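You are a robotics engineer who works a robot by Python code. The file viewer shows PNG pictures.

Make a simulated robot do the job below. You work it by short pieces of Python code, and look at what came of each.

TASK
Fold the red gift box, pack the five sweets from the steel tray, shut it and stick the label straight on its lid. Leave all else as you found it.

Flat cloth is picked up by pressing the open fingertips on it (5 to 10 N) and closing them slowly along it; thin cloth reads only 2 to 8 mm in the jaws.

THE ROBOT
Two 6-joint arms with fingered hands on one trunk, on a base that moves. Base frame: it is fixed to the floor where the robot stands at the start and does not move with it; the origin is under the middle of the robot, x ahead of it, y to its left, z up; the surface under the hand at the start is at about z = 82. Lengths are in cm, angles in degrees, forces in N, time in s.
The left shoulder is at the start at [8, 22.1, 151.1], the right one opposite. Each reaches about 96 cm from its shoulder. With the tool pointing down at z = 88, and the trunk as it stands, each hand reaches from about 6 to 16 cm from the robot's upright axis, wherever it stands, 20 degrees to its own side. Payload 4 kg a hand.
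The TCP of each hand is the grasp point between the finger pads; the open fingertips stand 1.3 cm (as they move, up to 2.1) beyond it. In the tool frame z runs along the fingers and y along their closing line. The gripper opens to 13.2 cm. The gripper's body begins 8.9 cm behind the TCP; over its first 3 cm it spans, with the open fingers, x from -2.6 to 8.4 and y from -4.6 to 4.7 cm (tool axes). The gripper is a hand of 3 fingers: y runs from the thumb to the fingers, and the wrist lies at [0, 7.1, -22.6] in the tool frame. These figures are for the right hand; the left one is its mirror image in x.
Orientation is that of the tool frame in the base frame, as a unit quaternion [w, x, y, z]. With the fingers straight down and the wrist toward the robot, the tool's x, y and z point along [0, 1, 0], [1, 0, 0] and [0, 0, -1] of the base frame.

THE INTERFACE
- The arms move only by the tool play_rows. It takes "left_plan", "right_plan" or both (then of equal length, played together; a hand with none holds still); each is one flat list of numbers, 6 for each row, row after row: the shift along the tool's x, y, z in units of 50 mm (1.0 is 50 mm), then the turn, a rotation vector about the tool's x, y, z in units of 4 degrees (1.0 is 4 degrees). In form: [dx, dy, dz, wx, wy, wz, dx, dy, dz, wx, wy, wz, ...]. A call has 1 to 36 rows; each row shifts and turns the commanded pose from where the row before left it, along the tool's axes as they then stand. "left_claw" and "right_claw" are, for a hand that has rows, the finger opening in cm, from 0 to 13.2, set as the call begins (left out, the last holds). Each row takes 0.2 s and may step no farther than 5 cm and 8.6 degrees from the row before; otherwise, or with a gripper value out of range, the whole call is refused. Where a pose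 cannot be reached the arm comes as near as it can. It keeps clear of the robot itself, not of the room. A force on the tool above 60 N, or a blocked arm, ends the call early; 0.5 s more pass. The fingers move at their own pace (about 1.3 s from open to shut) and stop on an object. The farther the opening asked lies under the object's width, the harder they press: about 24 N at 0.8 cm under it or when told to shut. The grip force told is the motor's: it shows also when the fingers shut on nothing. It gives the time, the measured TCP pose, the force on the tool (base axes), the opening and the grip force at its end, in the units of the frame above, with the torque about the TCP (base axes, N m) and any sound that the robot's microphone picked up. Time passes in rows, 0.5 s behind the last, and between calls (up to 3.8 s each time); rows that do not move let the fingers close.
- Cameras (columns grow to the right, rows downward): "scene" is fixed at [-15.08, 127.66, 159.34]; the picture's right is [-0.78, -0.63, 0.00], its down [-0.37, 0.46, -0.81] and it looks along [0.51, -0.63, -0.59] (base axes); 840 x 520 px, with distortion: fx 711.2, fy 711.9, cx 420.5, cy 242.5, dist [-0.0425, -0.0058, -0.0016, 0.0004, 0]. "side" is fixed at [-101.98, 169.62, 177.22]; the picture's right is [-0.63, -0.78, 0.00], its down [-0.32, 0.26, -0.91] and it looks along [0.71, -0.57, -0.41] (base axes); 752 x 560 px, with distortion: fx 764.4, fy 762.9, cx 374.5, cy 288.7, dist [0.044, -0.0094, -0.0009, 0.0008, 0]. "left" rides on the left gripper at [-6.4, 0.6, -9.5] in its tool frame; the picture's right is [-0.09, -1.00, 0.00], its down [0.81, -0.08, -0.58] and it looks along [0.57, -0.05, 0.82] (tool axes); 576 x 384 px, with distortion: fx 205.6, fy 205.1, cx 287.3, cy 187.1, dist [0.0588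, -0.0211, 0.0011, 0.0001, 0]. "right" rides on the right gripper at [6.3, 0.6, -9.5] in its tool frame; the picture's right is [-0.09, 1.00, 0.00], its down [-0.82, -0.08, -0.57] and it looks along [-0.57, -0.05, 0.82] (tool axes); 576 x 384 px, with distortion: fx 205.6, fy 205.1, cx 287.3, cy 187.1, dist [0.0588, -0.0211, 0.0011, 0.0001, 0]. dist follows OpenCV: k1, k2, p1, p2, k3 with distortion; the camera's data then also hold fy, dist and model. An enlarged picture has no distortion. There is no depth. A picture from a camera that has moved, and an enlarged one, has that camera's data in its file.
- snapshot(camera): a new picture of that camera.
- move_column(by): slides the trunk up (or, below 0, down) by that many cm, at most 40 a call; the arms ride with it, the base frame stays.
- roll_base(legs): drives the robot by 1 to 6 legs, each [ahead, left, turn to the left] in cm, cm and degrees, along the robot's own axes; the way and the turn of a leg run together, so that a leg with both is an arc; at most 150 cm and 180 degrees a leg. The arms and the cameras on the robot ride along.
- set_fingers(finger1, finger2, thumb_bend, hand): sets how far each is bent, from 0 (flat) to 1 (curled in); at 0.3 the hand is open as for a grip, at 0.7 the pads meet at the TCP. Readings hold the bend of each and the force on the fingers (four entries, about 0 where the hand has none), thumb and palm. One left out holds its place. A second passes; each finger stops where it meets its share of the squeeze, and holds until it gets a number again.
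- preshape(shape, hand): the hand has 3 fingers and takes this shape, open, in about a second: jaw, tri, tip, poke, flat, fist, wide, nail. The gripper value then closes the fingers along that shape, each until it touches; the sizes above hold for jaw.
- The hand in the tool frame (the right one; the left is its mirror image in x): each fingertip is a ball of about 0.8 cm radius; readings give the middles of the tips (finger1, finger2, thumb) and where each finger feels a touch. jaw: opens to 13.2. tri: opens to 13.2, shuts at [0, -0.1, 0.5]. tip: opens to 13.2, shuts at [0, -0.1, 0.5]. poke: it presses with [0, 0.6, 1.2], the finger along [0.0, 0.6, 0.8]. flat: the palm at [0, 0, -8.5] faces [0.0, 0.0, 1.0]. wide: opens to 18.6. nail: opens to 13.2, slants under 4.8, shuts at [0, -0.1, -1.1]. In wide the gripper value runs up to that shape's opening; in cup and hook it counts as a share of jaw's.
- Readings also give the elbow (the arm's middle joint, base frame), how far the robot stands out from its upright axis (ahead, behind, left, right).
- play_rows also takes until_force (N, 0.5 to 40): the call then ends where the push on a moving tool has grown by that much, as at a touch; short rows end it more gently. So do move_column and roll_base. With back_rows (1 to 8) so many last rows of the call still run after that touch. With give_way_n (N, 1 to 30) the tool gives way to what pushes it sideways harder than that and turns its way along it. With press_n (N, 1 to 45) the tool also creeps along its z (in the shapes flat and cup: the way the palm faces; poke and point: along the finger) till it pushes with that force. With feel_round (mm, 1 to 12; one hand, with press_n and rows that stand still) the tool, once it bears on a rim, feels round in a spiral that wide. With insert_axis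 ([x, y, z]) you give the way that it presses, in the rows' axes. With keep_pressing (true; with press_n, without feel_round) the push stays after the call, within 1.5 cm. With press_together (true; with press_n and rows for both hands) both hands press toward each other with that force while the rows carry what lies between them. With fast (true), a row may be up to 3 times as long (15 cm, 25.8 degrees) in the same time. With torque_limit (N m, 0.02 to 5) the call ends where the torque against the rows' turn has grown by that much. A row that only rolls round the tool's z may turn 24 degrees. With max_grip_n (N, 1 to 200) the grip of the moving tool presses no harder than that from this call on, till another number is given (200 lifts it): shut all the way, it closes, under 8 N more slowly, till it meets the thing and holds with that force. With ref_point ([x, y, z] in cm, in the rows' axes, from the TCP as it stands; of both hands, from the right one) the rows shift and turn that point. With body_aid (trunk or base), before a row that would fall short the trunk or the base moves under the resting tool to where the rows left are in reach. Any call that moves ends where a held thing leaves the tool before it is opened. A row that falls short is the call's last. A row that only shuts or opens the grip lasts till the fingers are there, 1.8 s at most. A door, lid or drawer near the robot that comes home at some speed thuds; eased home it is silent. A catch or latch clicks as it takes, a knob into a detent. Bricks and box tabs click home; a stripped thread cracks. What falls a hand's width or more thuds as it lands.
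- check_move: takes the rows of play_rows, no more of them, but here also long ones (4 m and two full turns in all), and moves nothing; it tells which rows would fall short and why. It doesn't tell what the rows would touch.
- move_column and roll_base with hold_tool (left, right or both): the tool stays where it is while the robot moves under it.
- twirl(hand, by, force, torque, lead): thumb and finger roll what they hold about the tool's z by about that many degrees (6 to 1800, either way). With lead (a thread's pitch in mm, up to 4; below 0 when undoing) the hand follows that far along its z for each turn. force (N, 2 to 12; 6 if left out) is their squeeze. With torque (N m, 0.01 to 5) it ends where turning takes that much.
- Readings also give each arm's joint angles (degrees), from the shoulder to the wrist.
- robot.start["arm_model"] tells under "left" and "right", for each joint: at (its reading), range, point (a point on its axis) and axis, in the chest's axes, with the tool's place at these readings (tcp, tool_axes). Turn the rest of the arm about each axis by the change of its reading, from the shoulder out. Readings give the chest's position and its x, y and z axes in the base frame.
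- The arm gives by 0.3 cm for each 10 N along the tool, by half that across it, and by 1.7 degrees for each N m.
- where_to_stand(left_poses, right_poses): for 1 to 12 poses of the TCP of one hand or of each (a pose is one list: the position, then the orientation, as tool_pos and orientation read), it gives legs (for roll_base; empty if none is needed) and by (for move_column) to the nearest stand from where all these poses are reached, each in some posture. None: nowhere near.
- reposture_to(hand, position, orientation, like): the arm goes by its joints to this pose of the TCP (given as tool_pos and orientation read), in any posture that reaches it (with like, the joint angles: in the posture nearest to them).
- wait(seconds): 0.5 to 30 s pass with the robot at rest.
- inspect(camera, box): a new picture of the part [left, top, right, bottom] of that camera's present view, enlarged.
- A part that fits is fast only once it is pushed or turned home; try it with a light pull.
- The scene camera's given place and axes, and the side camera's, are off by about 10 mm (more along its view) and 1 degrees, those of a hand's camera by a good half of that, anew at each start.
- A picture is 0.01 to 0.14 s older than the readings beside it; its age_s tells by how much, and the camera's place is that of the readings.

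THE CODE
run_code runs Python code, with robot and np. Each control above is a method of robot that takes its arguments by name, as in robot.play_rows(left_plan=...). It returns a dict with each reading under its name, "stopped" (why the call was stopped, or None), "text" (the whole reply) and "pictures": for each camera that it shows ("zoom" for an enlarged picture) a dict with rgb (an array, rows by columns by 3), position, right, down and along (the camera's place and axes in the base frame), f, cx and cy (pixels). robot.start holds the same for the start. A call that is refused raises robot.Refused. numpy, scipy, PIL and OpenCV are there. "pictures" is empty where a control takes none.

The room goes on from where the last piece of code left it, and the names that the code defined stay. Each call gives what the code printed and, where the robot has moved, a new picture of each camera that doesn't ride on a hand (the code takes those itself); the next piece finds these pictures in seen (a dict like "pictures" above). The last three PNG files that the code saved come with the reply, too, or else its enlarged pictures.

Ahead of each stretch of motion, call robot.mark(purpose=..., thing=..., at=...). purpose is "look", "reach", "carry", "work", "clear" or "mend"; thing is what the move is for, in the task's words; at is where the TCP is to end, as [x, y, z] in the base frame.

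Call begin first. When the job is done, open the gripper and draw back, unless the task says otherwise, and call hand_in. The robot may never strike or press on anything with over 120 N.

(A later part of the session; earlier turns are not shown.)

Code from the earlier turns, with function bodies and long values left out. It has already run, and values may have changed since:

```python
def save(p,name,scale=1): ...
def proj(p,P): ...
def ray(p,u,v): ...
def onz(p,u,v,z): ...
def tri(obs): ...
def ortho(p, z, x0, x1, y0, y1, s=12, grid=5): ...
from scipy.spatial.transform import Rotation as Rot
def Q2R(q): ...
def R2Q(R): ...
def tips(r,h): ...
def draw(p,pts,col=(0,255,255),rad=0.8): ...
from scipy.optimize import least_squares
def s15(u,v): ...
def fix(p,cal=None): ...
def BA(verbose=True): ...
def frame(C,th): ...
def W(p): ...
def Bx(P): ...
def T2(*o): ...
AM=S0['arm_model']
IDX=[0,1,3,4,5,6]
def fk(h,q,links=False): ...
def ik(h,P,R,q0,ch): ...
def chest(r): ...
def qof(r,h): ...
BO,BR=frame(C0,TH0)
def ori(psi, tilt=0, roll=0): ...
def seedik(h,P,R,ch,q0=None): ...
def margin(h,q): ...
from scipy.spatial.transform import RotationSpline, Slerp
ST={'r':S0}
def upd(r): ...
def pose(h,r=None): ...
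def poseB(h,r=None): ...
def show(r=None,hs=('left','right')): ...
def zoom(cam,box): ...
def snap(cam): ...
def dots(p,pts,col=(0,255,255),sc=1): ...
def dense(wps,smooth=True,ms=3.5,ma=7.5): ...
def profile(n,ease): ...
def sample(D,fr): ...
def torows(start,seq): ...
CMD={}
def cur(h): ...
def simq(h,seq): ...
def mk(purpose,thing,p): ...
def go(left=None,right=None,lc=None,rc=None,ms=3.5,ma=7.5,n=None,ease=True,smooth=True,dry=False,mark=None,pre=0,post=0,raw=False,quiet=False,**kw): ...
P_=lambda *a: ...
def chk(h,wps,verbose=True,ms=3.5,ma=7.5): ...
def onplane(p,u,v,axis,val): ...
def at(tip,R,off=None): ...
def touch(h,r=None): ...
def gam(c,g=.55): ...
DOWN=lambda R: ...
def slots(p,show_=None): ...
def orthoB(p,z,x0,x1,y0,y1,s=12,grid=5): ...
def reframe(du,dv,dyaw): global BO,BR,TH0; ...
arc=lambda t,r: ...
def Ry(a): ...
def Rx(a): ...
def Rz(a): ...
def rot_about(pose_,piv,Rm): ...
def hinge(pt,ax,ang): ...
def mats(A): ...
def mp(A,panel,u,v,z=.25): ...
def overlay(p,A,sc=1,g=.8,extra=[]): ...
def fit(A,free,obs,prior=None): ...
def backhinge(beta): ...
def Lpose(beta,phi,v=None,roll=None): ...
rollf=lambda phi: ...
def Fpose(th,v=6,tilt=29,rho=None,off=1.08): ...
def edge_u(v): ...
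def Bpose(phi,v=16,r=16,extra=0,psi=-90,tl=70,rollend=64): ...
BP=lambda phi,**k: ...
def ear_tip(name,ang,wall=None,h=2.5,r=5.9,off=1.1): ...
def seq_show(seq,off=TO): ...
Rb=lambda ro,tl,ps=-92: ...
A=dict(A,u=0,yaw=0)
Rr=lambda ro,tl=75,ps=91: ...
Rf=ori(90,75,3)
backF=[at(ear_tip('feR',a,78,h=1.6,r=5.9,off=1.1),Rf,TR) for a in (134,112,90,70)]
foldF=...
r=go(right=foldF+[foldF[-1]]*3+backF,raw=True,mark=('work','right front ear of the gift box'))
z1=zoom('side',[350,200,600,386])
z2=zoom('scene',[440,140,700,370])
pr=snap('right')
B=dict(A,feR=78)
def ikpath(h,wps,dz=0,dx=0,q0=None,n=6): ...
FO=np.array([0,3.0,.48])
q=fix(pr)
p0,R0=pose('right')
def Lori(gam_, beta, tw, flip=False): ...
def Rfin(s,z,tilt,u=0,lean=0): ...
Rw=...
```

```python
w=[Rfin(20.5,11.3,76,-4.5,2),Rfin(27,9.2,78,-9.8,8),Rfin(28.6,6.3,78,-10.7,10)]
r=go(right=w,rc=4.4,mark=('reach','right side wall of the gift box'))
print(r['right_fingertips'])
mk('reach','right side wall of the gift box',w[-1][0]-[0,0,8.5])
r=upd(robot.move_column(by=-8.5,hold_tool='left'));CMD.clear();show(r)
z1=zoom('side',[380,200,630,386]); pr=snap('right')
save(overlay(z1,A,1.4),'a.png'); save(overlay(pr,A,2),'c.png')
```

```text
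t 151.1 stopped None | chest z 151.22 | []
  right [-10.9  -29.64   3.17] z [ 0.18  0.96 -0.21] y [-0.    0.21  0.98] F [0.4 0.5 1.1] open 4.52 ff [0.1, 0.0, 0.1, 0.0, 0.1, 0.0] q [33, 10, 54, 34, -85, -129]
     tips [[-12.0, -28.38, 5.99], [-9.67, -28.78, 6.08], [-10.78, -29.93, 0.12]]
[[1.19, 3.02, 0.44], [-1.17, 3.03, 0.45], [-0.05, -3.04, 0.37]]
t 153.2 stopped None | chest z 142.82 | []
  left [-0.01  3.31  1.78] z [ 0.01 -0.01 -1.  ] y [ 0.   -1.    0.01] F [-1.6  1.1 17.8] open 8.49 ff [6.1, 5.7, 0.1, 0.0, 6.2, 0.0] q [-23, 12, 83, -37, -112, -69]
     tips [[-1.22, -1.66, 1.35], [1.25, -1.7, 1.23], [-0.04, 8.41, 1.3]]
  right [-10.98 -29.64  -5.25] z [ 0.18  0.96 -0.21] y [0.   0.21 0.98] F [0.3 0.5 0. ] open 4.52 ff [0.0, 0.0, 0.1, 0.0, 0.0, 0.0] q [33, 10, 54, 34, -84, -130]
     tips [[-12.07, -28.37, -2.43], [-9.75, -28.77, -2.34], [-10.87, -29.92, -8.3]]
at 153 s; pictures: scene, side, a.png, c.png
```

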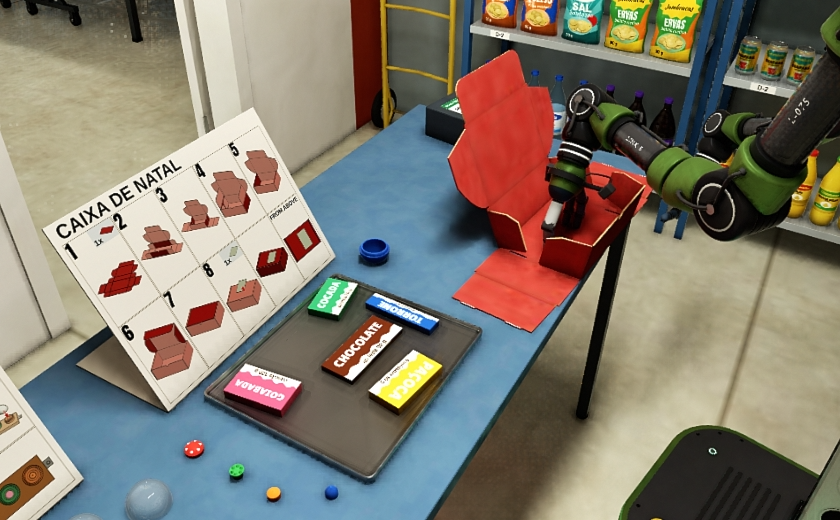

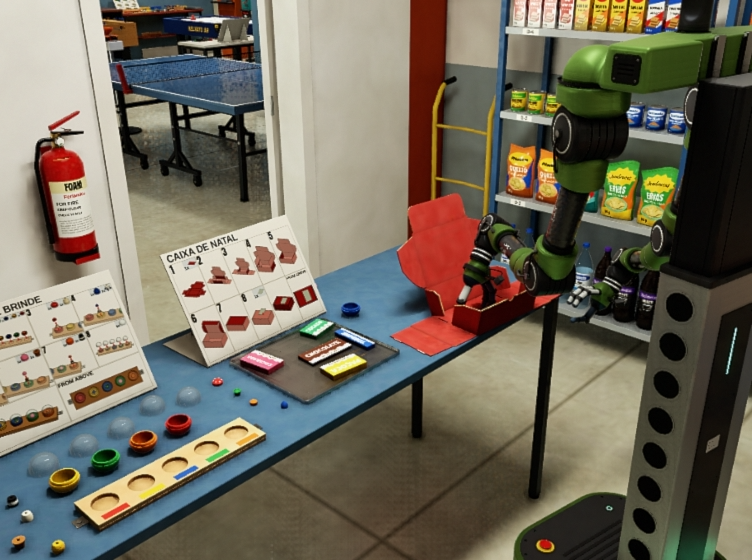

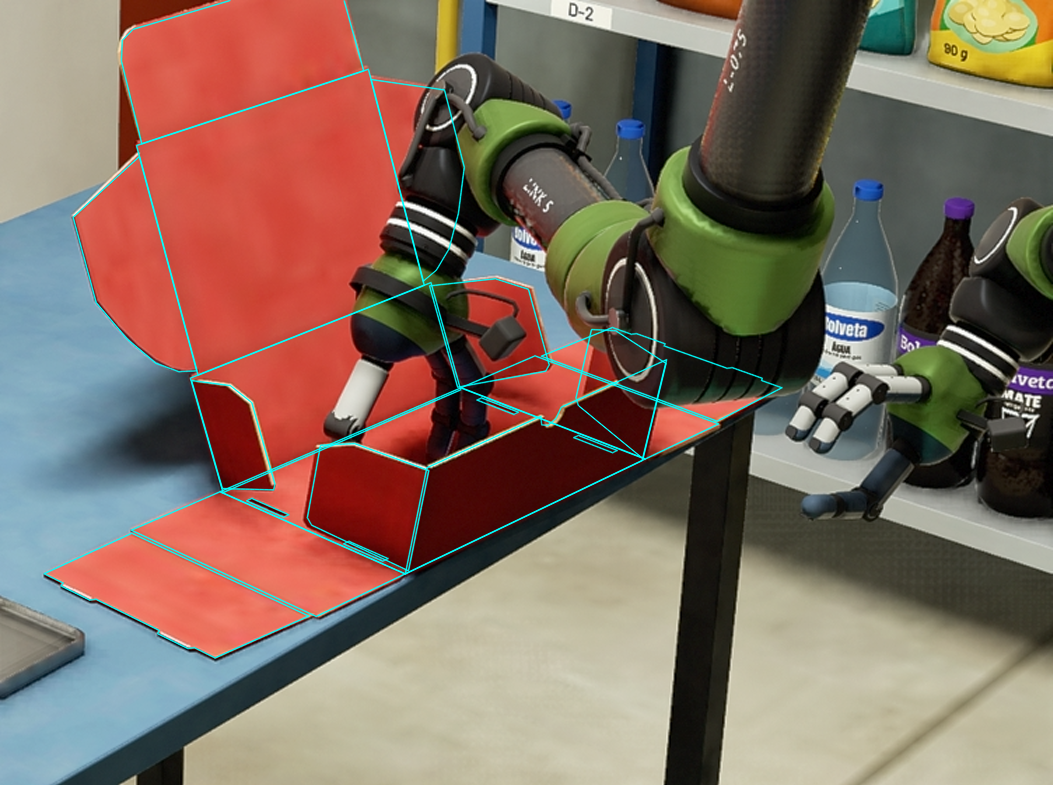

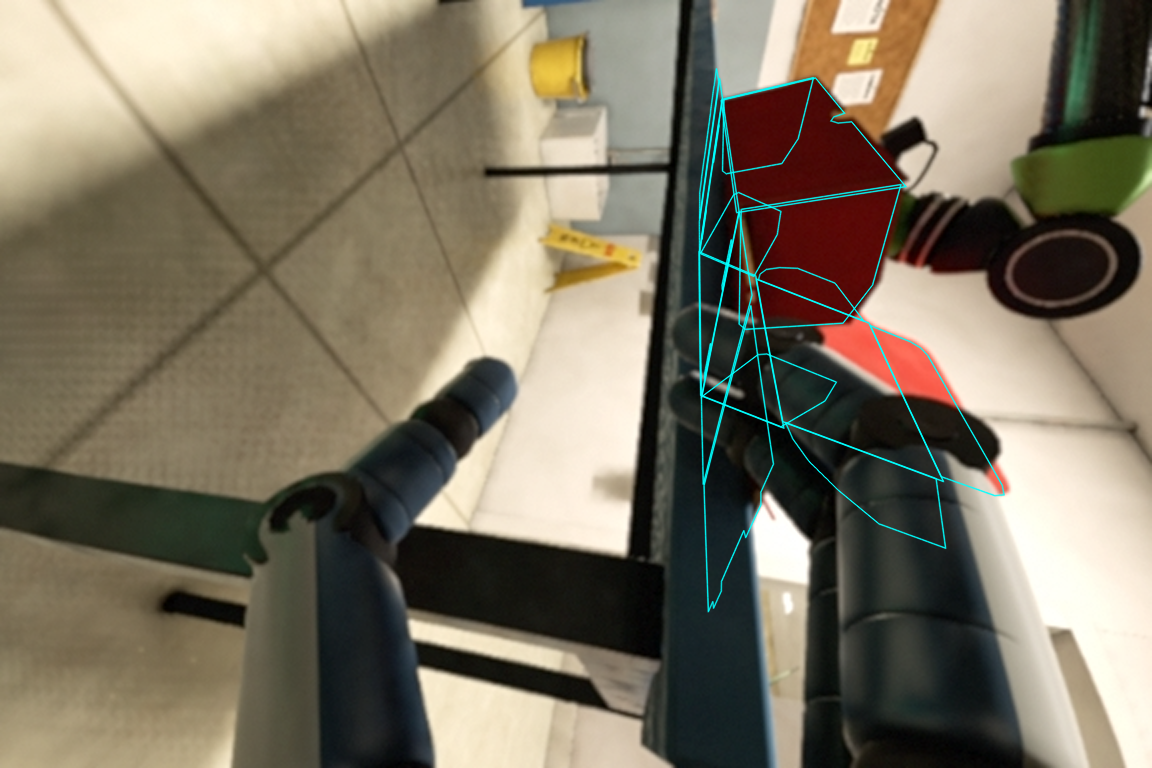

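```python
q=fix(pr);p0,R0=pose('right')
for nm,(x,y,xx) in dict(ftip=(703,333,1.2),fdj=(785,350,1.2),fkn=(925,450,1.5),ttip=(487,383,0),tdj=(440,428,0),tkn=(322,522,.4)).items():
    d=R0.T@ray(q,x/2,y/2);o=R0.T@(q['position']-p0);print(nm,(o+d*(xx-o[0])/d[0]).round(2))
# table's top front edge from this picture
for x,y in[(760,600),(768,700),(722,150)]: print(onplane(pr,x/2,y/2,2,0.0).round(2), edge_u(onplane(pr,x/2,y/2,2,0.0)[1]))
zz=zoom('right',[280,40,440,260]);save(zz,'a.png')
```

```text
ftip [1.2  2.98 0.13]
fdj [ 1.2   4.61 -0.96]
fkn [ 1.5   5.21 -4.58]
ttip [ 0.   -3.07  0.23]
tdj [ 0.   -3.95 -1.61]
tkn [ 0.4  -5.27 -4.52]
[ -5.21 -32.64  -0.  ] -4.732353744866533
[ -4.86 -34.95   0.  ] -4.539983070853784
[-7.28  0.47  0.  ] -7.483148978057107
at 153 s; pictures: a.png
```

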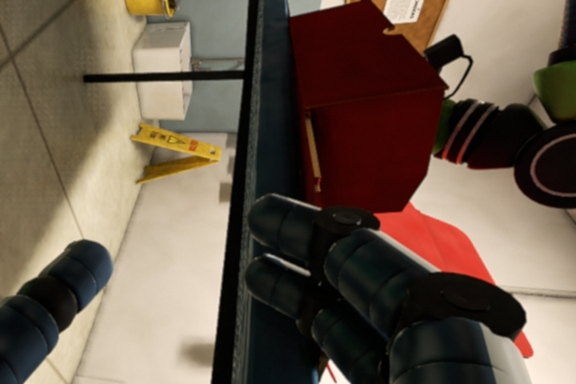

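```python
def arcR(phi,rho=14.3): return 12.5+rho*np.cos(np.radians(phi)),.125+rho*np.sin(np.radians(phi))
r=go(right=[Rfin(28.5,-2.4,78,-8.0,10)],mark=('reach','right side wall of the gift box'),quiet=True,ms=2.5)
print(r['right_force'],r['stopped'])
w=[Rfin(27.4,-1.9,78,-7.95,10),Rfin(26.9,-.6,78,-7.95,10)]
for phi,u in[(5,-7.9),(15,-7.8),(26,-7.8),(37,-7.6),(48,-6),(58,-3.8),(67,-1.8),(75,-.4),(81,.3),(84,.5)]:
    s,z=arcR(phi);w.append(Rfin(s,z,np.interp(phi,[0,80],[78,82]),u,np.interp(phi,[0,80],[10,8])))
w+=[w[-1]]*3
for phi in(79,68,57,50,47):
    s,z=arcR(phi);w.append(Rfin(s,z,82,.5,8))
r=go(right=w,raw=True,mark=('work','right side wall of the gift box'))
print(touch('right'));show(r,['left'])
z1=zoom('side',[380,200,630,386]);z2=zoom('scene',[440,120,700,350]); pr=snap('right')
B=dict(A,outR=51)
save(overlay(z1,B,1.4),'a.png'); save(overlay(z2,B,1.4),'b.png'); save(overlay(pr,B,2),'c.png')
```

```text
[-0.6, -0.8, -0.3] None
t 158.7 stopped None | chest z 142.52 | []
  right [  0.42 -23.01   7.6 ] z [ 0.14  0.98 -0.13] y [0.   0.13 0.99] F [ 1.  -1.   0.1] open 4.46 ff [0.3, 0.0, 0.1, 0.0, 0.1, 0.0] q [18, 15, 69, 41, -96, -107]
     tips [[-0.69, -21.98, 10.42], [1.65, -22.33, 10.56], [0.51, -23.07, 4.54]]
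None
t 158.7 stopped None | chest z 142.52 | []
  left [0.15 3.17 1.67] z [ 0.01 -0.01 -1.  ] y [ 0.01 -1.    0.01] F [ 1.5  0.2 15. ] open 8.46 ff [9.8, 0.6, 0.0, 0.0, 5.4, 0.1] q [-23, 12, 83, -37, -113, -69]
     tips [[-1.05, -1.8, 1.24], [1.33, -1.96, 1.15], [0.16, 8.39, 1.21]]
at 159 s; pictures: scene, side, a.png, b.png, c.png
```

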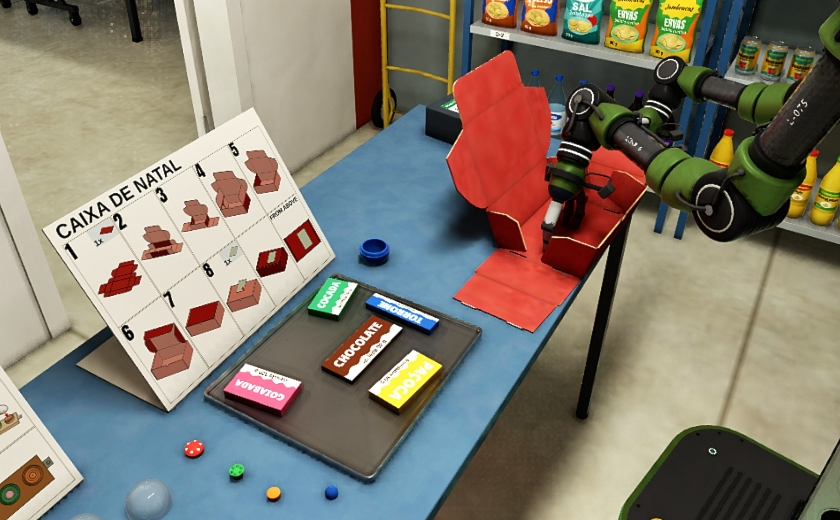

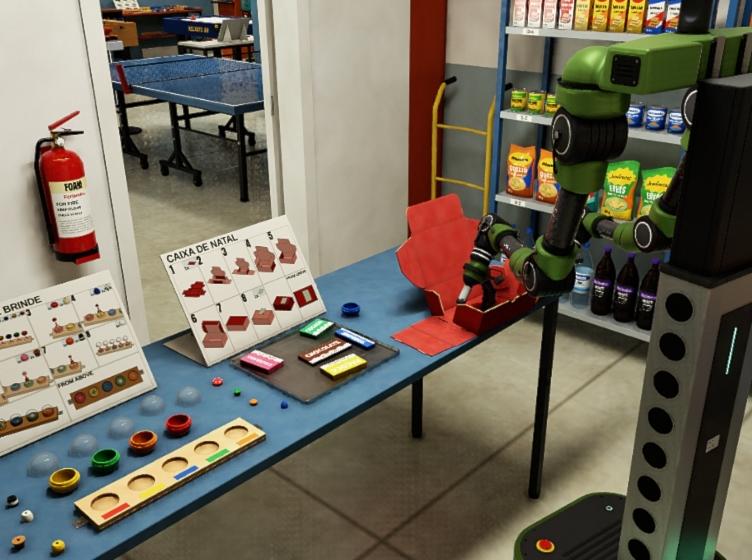

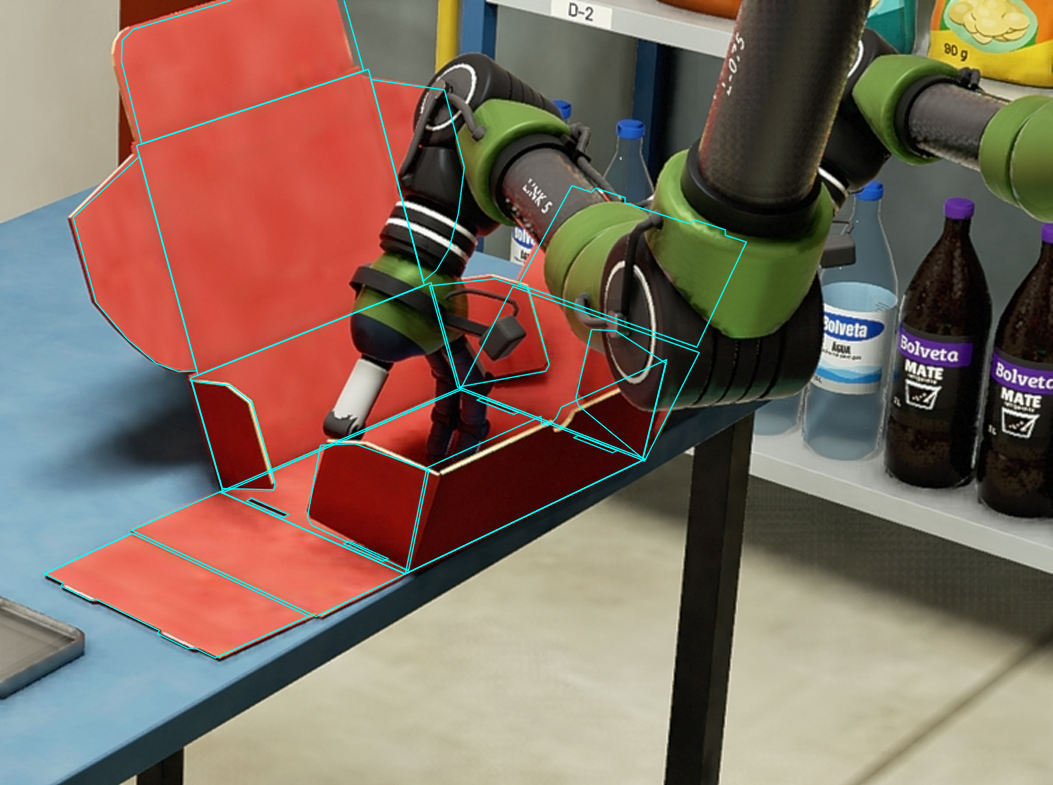

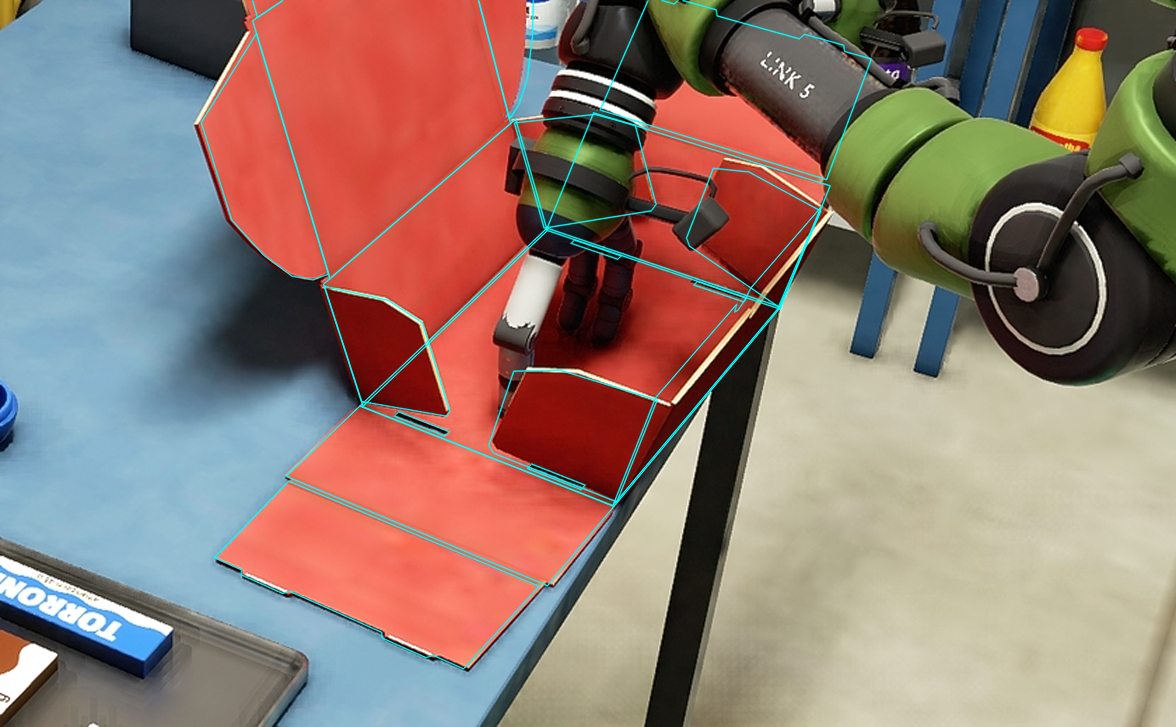

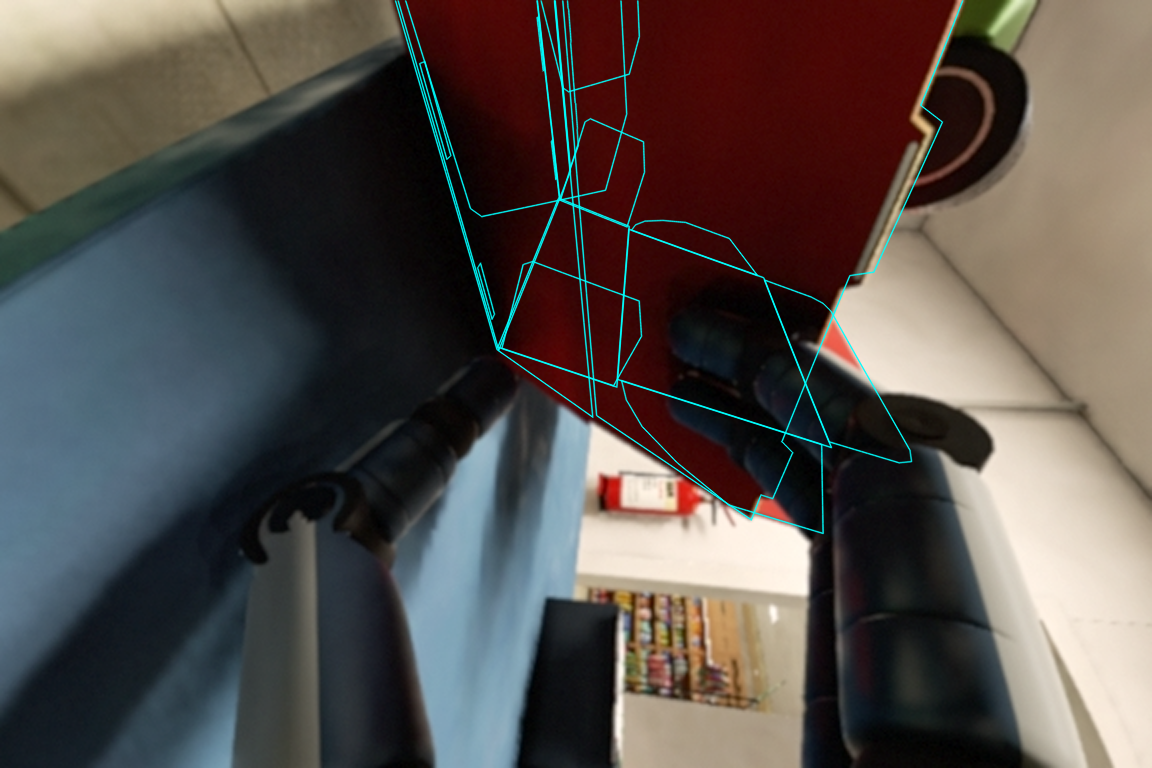

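```python
A['outR']=51
A=fit(A,['front','back','feL','feR','beL','u','v','yaw'],[(z2,1.4,672,404,'front',-16.2,12.33),(z2,1.4,573,369,'feL',-15.55,17.7),(z2,1.4,529,368,'feL',-14.35,20.05),
 (z2,1.4,725,158,'feR',-14.35,-20.05),(z2,1.4,768,163,'feR',-15.55,-17.7),(z2,1.4,830,212,'front',-16.2,-12.33),(z2,1.4,386,297,'beL',15.55,17.7),(z2,1.4,420,322,'beL',14.35,20.05),(z2,1.4,197,123,'dustL',29,18.7),
 (z2,1.4,217,560,'inL',7.55,29.33),(z2,1.4,468,667,'inL',-7.55,29.33),
 (z1,1.4,440,473,'front',-16.2,12.33),(z1,1.4,366,443,'feL',-15.55,17.7),(z1,1.4,328,441,'feL',-14.35,20.05),(z1,1.4,230,384,'beL',15.55,17.7),(z1,1.4,252,402,'beL',14.35,20.05),(z1,1.4,70,217,'dustL',29,18.7),(z1,1.4,47,577,'inL',7.55,29.33),(z1,1.4,219,657,'inL',-7.55,29.33)])
def eartop(name,r,wall=None,ang=None):
    B=dict(A);f=-1 if name[0]=='f' else 1;s=1 if name[2]=='L' else -1
    if wall is not None:B['front' if f<0 else 'back']=wall
    if ang is not None:B[name]=ang
    return mp(B,name,f*np.interp(r,[0,5.37,7.72],[16,15.55,14.35]),s*(12.33+r),.125)
def fy(op,zt):  # half spread of a finger's axis at depth zt
    tip=np.interp(op,[0,4.4,9.5,13.2],[.85,3.03,5.62,7.45]);dj=np.interp(op,[0,4.4,9.5,13.2],[2.5,4.05,5.63,6.9]);kn=np.interp(op,[0,4.4,9.5,13.2],[4.3,5.3,6.4,7.2])
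    zd=np.interp(op,[0,4.4,9.5],[-1.25,-1.55,-2.02])
    return np.interp(-zt,[-.4,-zd,4.7],[tip,dj,kn])
def holdpose(Pb,Pf,g,b,zt=-1.3):
    def res(x):
        R=Lori(g,b,x[3],True)
        return np.r_[x[:3]+R@[0,-fy(x[4],zt),zt]-Pb-[0,0,.92],x[:3]+R@[-1.2,fy(x[4],x[5]),x[5]]-Pf-[0,0,.95]]
    o=least_squares(res,[0,12,9,0,8,-2]);x=o.x
    return (x[:3],Lori(g,b,x[3],True)),x[4],x[3],x[5]
for g,b in[(10,20),(15,20),(15,28),(10,28)]:
    out=[]
    for wf,wb in[(None,None),(91,91)]:
        P,op,tw,zf=holdpose(eartop('beL',4.6,wb),eartop('feL',4.9,wf),g,b)
        q=ikpath('left',[(P_(0,6,13),ori(-120,10)),P])[-1]
        print(g,b,P[0].round(1),'op %.1f tw %.1f zf %.1f'%(op,tw,zf),q.round().astype(int))
```

```text
{'front': 74.52, 'back': 65.6, 'feL': 76.48, 'feR': 72.23, 'beL': 74.52, 'u': 0.23, 'v': -0.13, 'yaw': 0.77} res mm [0.4 1.8 0.6 1.8 3.6 1.2 1.1 1.1 0.3 0.7 0.4 0.1 0.6 0.5 0.8 0.9 0.4 1.7
 0.6]
10 20 [ 1.4 11.2  9.4] op 11.0 tw -1.7 zf -3.1 [  28   -7   94   73  -59 -186    0]
10 20 [ 0.8 11.6  8.4] op 1.9 tw -7.3 zf -2.3 [  28   -7   93   69  -59 -180    0]
15 20 [ 1.8 10.8  9.2] op 10.3 tw -0.0 zf -4.1 [  26   -9   95   74  -53 -186    0]
15 20 [ 1.2 11.4  8.3] op 1.2 tw -5.6 zf -2.8 [  27  -10   95   70  -53 -180    0]
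15 28 [ 1.7 10.9  8.9] op 10.5 tw 1.7 zf -3.9 [  24  -10  100   64  -52 -184    0]
15 28 [ 1.1 11.5  8. ] op 1.4 tw -3.9 zf -2.7 [  25  -11  100   60  -53 -178    0]
10 28 [ 1.3 11.3  9.1] op 11.0 tw -0.6 zf -3.0 [  26   -8   99   64  -58 -183    0]
10 28 [ 0.8 11.6  8.1] op 1.9 tw -6.1 zf -2.2 [  26   -8   98   60  -58 -178    0]
at 159 s; pictures: none, as the robot has not moved
```

```python
def holdpose2(Pb,Pf,g,b,zt=-1.2):
    # not flipped: lower finger on the back ear, thumb on the front ear
    def res(x):
        R=Lori(g,b,x[3],False)
        return np.r_[x[:3]+R@[1.2,fy(x[4],zt),zt]-Pb-[0,0,.95],x[:3]+R@[0,-fy(x[4],x[5]),x[5]]-Pf-[0,0,.92]]
    o=least_squares(res,[0,12,9,0,8,-2]);x=o.x
    return (x[:3],Lori(g,b,x[3],False)),x[4],x[3],x[5]
for dz in(0,8.5,14):
  for g,b in[(15,25),(20,25),(20,35),(25,35)]:
    s=''
    for wf,wb in[(None,None),(91,91)]:
        P,op,tw,zf=holdpose2(eartop('beL',5.2,wb),eartop('feL',5.2,wf),g,b)
        q=ikpath('left',[(P_(0,6,13),ori(-70,20)),P],dz)[-1]
        s+=' | op %.1f tw %.1f zf %.1f '%(op,tw,zf)+str(q.round().astype(int).tolist())
    print(dz,g,b,s)
for dz in(-4,-8):
  for g,b in[(10,22),(15,28)]:
    s=''
    for wf,wb in[(None,None),(91,91)]:
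        P,op,tw,zf=holdpose(eartop('beL',6,wb),eartop('feL',3.8,wf),g,b)
        q=ikpath('left',[(P_(0,6,13),ori(-120,10)),P],dz)[-1]
        s+=' | op %.1f tw %.1f zf %.1f '%(op,tw,zf)+str(q.round().astype(int).tolist())
    print('flip',dz,g,b,s)
  Rw=[Rfin(22.55,10.6,80,0,8),Rfin(13.5,14.4,80,0,10),Rfin(10.5,13.8,55,0,12),Rfin(8.6,11.7,33,0,15),Rfin(8,9.5,21,0,15),Rfin(7.6,3.9,0,0,15),Rfin(11,2.4,0,0,15)]
  print(ikpath('right',Rw,dz)[:,4].round())
```

```text
0 15 25  | op 9.4 tw 13.2 zf -3.5 [24, 11, 78, 53, -130, -19, 0] | op 0.4 tw 17.5 zf -2.4 [24, 10, 78, 49, -129, -26, 0]
0 20 25  | op 8.6 tw 15.6 zf -4.5 [24, 9, 81, 54, -126, -18, 0] | op -0.4 tw 19.7 zf -2.8 [25, 8, 82, 50, -125, -24, 0]
0 20 35  | op 8.9 tw 18.2 zf -4.1 [21, 9, 87, 46, -127, -13, 0] | op -0.2 tw 22.5 zf -2.7 [22, 7, 87, 42, -127, -19, 0]
0 25 35  | op 8.2 tw 21.5 zf -4.9 [21, 7, 89, 46, -124, -12, 0] | op -0.5 tw 25.3 zf -2.9 [22, 5, 90, 43, -123, -18, 0]
8.5 15 25  | op 9.4 tw 13.2 zf -3.5 [24, 15, 57, 44, -119, -34, 0] | op 0.4 tw 17.5 zf -2.4 [24, 15, 57, 41, -117, -40, 0]
8.5 20 25  | op 8.6 tw 15.6 zf -4.5 [24, 13, 61, 47, -115, -32, 0] | op -0.4 tw 19.7 zf -2.8 [25, 11, 62, 43, -114, -37, 0]
8.5 20 35  | op 8.9 tw 18.2 zf -4.1 [21, 11, 69, 40, -116, -25, 0] | op -0.2 tw 22.5 zf -2.7 [21, 9, 70, 37, -115, -30, 0]
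8.5 25 35  | op 8.2 tw 21.5 zf -4.9 [21, 8, 73, 41, -113, -24, 0] | op -0.5 tw 25.3 zf -2.9 [22, 7, 74, 38, -112, -28, 0]
14 15 25  | op 9.4 tw 13.2 zf -3.5 [24, 23, 34, 40, -108, -45, 0] | op 0.4 tw 17.5 zf -2.4 [24, 22, 34, 38, -105, -50, 0]
14 20 25  | op 8.6 tw 15.6 zf -4.5 [24, 19, 41, 43, -106, -42, 0] | op -0.4 tw 19.7 zf -2.8 [25, 18, 42, 40, -104, -46, 0]
14 20 35  | op 8.9 tw 18.2 zf -4.1 [21, 15, 54, 37, -107, -33, 0] | op -0.2 tw 22.5 zf -2.7 [21, 14, 55, 34, -106, -37, 0]
14 25 35  | op 8.2 tw 21.5 zf -4.9 [21, 12, 58, 38, -104, -31, 0] | op -0.5 tw 25.3 zf -2.9 [22, 11, 59, 36, -103, -35, 0]
flip -4 10 22  | op 10.9 tw -0.9 zf -2.3 [29, -9, 104, 68, -63, -179, 0] | op 1.9 tw -13.5 zf -1.8 [28, -10, 105, 59, -64, -165, 0]
flip -4 15 28  | op 10.5 tw 1.9 zf -3.1 [26, -12, 109, 61, -57, -177, 0] | op 1.4 tw -10.8 zf -2.4 [25, -13, 109, 51, -58, -162, 0]
[-102.  -99. -104. -108. -109. -109. -105.]
flip -8 10 22  | op 10.9 tw -0.9 zf -2.3 [29, -9, 111, 65, -65, -172, 0] | op 1.9 tw -13.5 zf -1.8 [28, -10, 111, 56, -67, -159, 0]
flip -8 15 28  | op 10.5 tw 1.9 zf -3.1 [26, -12, 115, 57, -60, -170, 0] | op 1.4 tw -10.8 zf -2.4 [25, -12, 116, 48, -62, -156, 0]
[-107. -104. -111. -114. -115. -113. -110.]
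at 159 s; pictures: none, as the robot has not moved
```

```python
reframe(A['u'],A['v'],A['yaw']);A.update(u=0,v=0,yaw=0)
def hp(Pb,Pf,g,b,zt=-1.8,tw=None):
    P,op,t,zf=holdpose(Pb,Pf,g,b,zt)
    if tw is not None:
        R=Lori(g,b,tw,True);P=(Pb+[0,0,.92]-R@[0,-fy(op,zt),zt],R)
    return P,op,t,zf
G,Bt=10,24
P0,op0,t0,zf0=hp(eartop('beL',5.0),eartop('feL',3.7),G,Bt,tw=-5.5)
P1,op1,t1,zf1=hp(eartop('beL',5.0,91,92),eartop('feL',3.7,91,92),G,Bt,zt=-1.5)
print(P0[0].round(2),op0,t0,zf0);print(P1[0].round(2),op1,t1,zf1)
print(ikpath('left',[(P_(0,6,13),ori(-120,10)),P0,P1],-6).round())
pre=(P0[0]+[0,0,7.6],P0[1])
sl=Slerp([0,1],Rot.from_matrix([cur('left')[1],pre[1]]))
wL=[(P_(0,3.4,7),sl(.05).as_matrix()),(P_(0,5,13),sl(.3).as_matrix()),(P_(.3,8.5,16.5),sl(.65).as_matrix()),pre]
s=go(left=wL,dry=True,ma=8.2)['left']
for p,R in s[::2]: print(p.round(1),'cam',(p+R@[-8.4,0,-8.9]).round(1),'thumb',(p+R@[0,-5.2,.4]).round(1),'wrist',(p+R@[0,7.1,-22.6]).round(1))
```

```text
[ 0.67 10.65  9.65] 12.27795590417941 0.1076968707107568 -3.3194141441231495
[ 0.09 10.09  8.11] 2.043209317363543 -6.461202971646216 -2.7717769066072946
[[ -15.   13.  113.  -34. -118. -116.    0.]
 [  25.   -9.  110.   59.  -62. -167.    0.]
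 [  25.  -11.  108.   59.  -60. -168.    0.]]
left 15 rows qmin [ -22.  -13.   86.  -38. -115. -164.    0.] qmax [ 25.  12. 127.  58. -61. -72.   0.] maxstep 13.0
every row is in reach
left fingertips at the last pose, as now bent (base frame): [[27.1, 30.1, 97.8], [27.4, 29.1, 100.0], [37.1, 32.5, 98.0]]
[-0.   3.3  3.3] cam [-8.6  3.7 12. ] thumb [0.1 8.5 2.8] wrist [-0.6 -3.3 26. ]
[0.  3.6 9. ] cam [-9.2  5.8 16.8] thumb [0.8 8.7 8.1] wrist [-3.4 -0.8 32. ]
[ 0.   4.8 12.7] cam [-9.5  9.7 18.6] thumb [ 1.9  9.5 11.3] wrist [-7.2  4.5 35.3]
[ 0.1  6.3 14.8] cam [-9.1 13.5 18.6] thumb [ 3.  10.4 13.2] wrist [-9.9 10.5 35.9]
[ 0.2  8.1 16.3] cam [-7.8 17.2 17.7] thumb [ 4.  11.3 14.7] wrist [-11.4  16.8  34.9]
[ 0.4  9.3 16.9] cam [-5.9 19.8 16. ] thumb [ 4.9 11.5 15.5] wrist [-11.7  22.5  32.3]
[ 0.6 10.3 17.2] cam [-3.4 21.4 14.1] thumb [ 5.6 11.5 16.3] wrist [-10.7  27.5  28.9]
[ 0.7 10.6 17.3] cam [-2.1 21.9 13.2] thumb [ 5.8 11.4 16.6] wrist [-9.8 29.5 27.1]
at 159 s; pictures: scene, side
```

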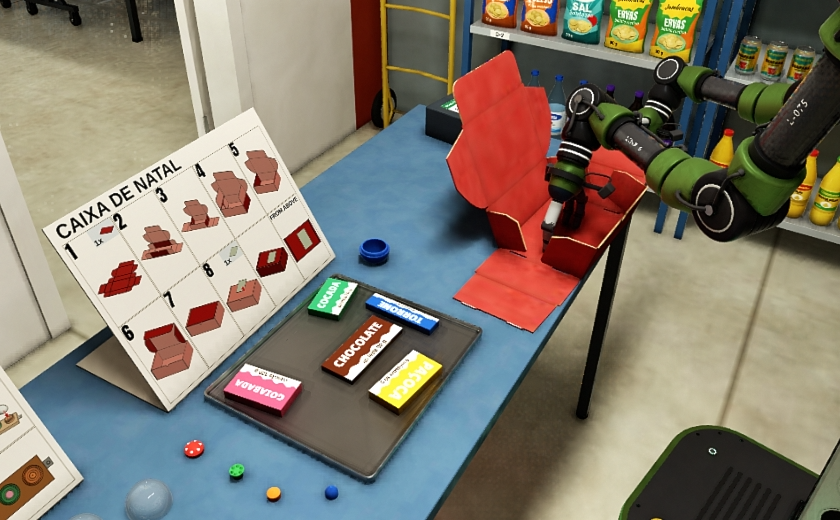

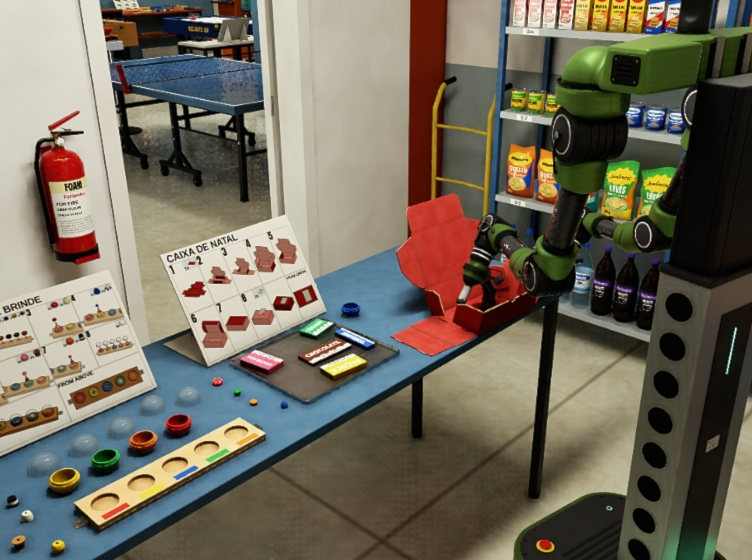

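```python
P0,op0,t0,zf0=hp(eartop('beL',5.0),eartop('feL',3.7),G,Bt,tw=-3.5)
pre=(P0[0]+[0,0,7.7],P0[1])
sl=Slerp([0,1],Rot.from_matrix([cur('left')[1],pre[1]]))
wL=[(P_(0,3.4,7),sl(.05).as_matrix()),(P_(0,5,13),sl(.3).as_matrix()),(P_(.3,8.5,16.5),sl(.65).as_matrix()),pre]
r=go(left=wL,ma=8.2,mark=('reach','left ears of the gift box'))
r=upd(robot.preshape(shape='jaw',hand='left'))
mk('reach','left ears of the gift box',P0[0]+[0,0,1])
r=upd(robot.move_column(by=-6,hold_tool='right'));CMD.clear();show(r)
print(P0[0].round(2),P0[1][:,1].round(2),P0[1][:,2].round(2))
z1=zoom('side',[380,200,630,386]);z2=zoom('scene',[440,120,700,350]); pl=snap('left')
save(overlay(z1,A,1.4),'a.png'); save(overlay(z2,A,1.4),'b.png'); save(overlay(pl,A,2),'c.png')
```

```text
t 163.2 stopped None | chest z 142.61 | []
  left [ 0.47 10.88 16.58] z [ 0.15 -0.9  -0.41] y [-0.98 -0.2   0.06] F [0.3 0.4 0. ] open 8.46 ff [0.1, 0.1, 0.1, 0.0, 0.0, 0.0] q [26, -10, 112, 59, -63, -167]
     tips [[-4.48, 9.98, 15.58], [-4.31, 8.9, 17.71], [5.65, 11.51, 16.12]]
t 165.7 stopped None | chest z 137.04 | []
  left [ 0.57 11.07 10.76] z [ 0.15 -0.9  -0.41] y [-0.98 -0.2   0.06] F [ 0.1 -0.3 -0.3] open 13.16 ff [0.0, 0.0, 0.1, 0.0, 0.0, 0.0] q [26, -10, 111, 59, -63, -168]
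     tips [[-6.73, 9.72, 9.92], [-6.41, 8.67, 12.06], [7.97, 12.14, 10.12]]
  right [ -0.07 -22.89   7.64] z [ 0.15  0.98 -0.14] y [0.01 0.14 0.99] F [ 0.1 -0.6 -0.1] open 4.49 ff [0.1, 0.1, 0.1, 0.0, 0.0, 0.0] q [18, 14, 80, 42, -103, -101]
     tips [[-1.2, -21.81, 10.47], [1.18, -22.21, 10.6], [0.02, -22.96, 4.58]]
[ 0.64 10.74  9.44] [-0.98 -0.2   0.06] [ 0.16 -0.9  -0.41]
at 166 s; pictures: scene, side, a.png, b.png, c.png
```

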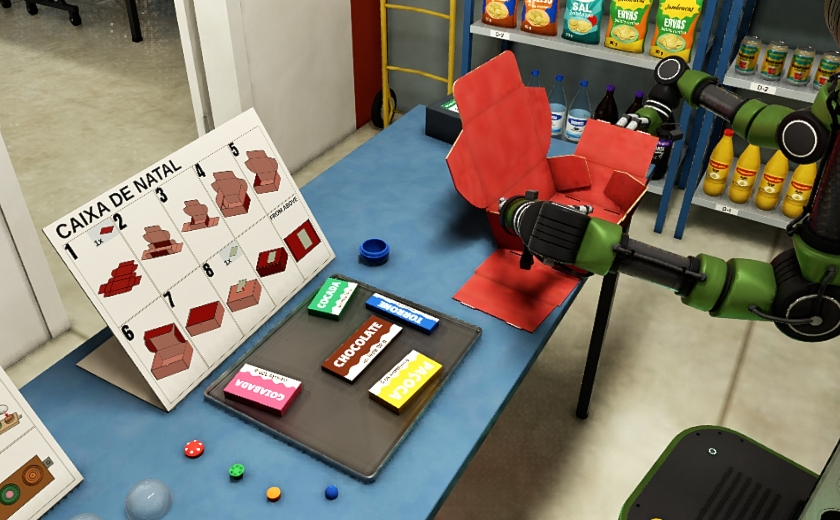

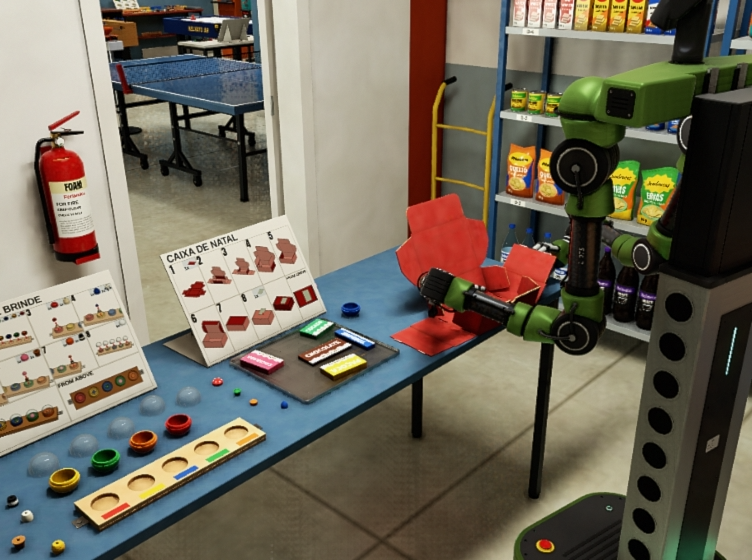

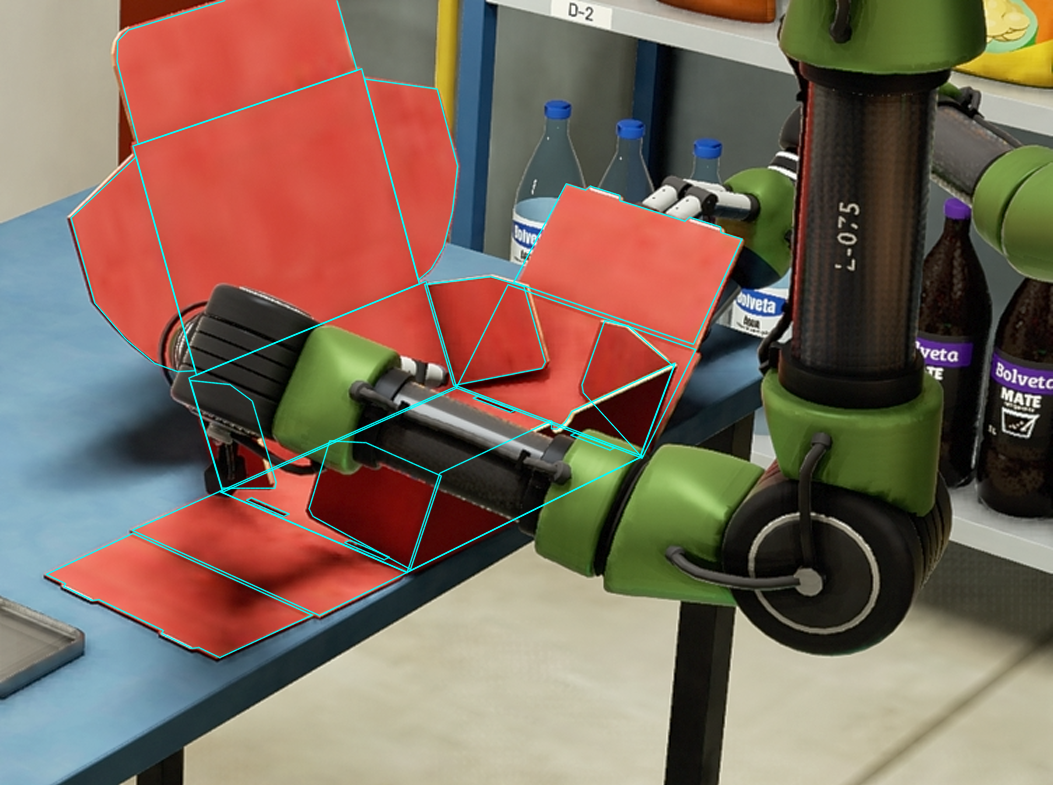

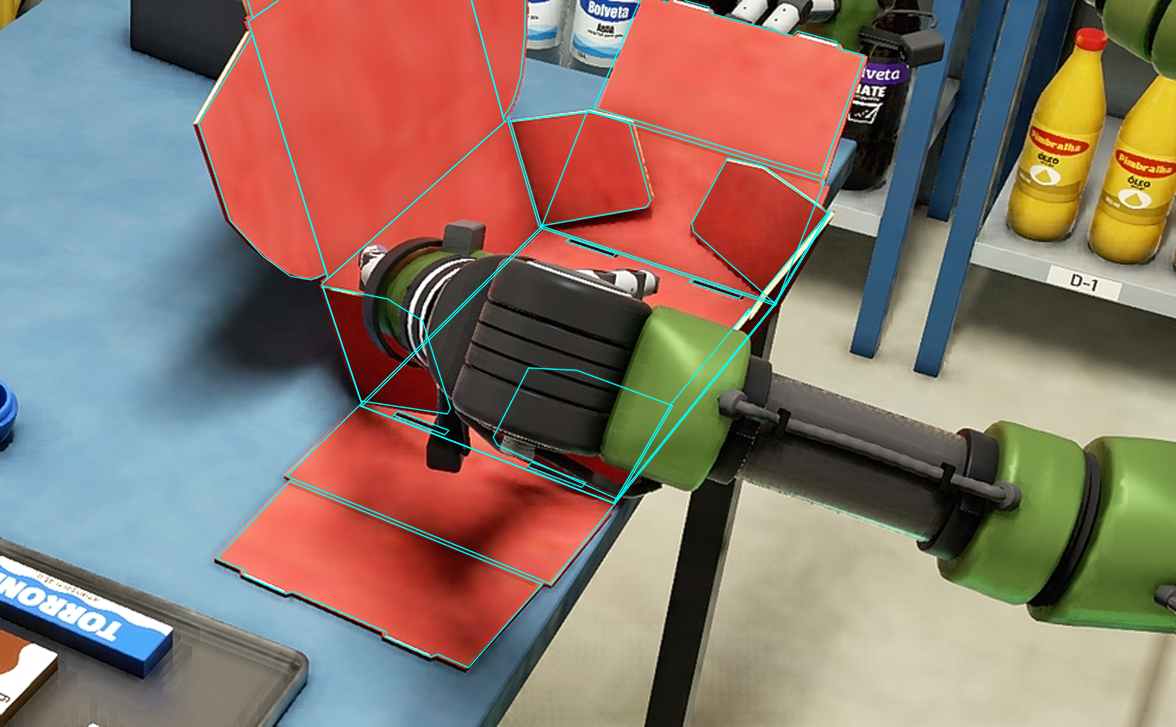

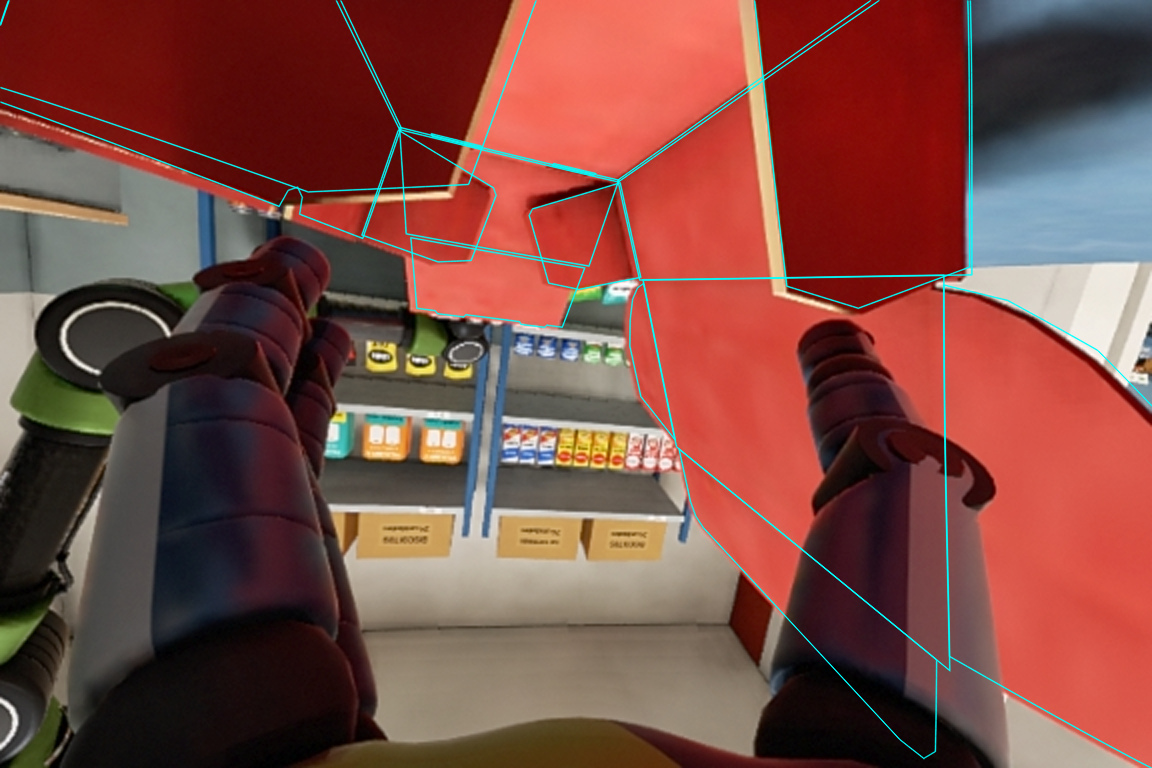

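```python
w=[(P0[0]+[0,0,.5],P0[1]),(P0[0]+[0,0,.1],P0[1]),(P0[0]+[-.1,0,-.2],P0[1]),(P0[0]+[-.2,0,-.45],P0[1])]
r=go(left=w,lc=12.3,raw=True,until_force=4,mark=('reach','left ears of the gift box'))
print(touch('left'),r['left_wrist_torque'])
z1=zoom('side',[380,200,630,386]); pl=snap('left')
save(overlay(z1,A,1.4),'a.png'); save(overlay(pl,A,2),'c.png')
```

```text
t 167.4 stopped None | chest z 137.03 | []
  left [ 0.53 10.39  8.94] z [ 0.16 -0.9  -0.41] y [-0.98 -0.2   0.06] F [-0.2 -0.1  1.2] open 12.29 ff [0.0, 0.0, 0.0, 0.0, 0.1, 0.0] q [25, -10, 109, 61, -60, -171]
     tips [[-6.3, 8.97, 7.97], [-6.06, 8.09, 10.24], [7.74, 11.57, 8.43]]
None [-0.01, -0.01, -0.03]
at 167 s; pictures: scene, side, a.png, c.png
```

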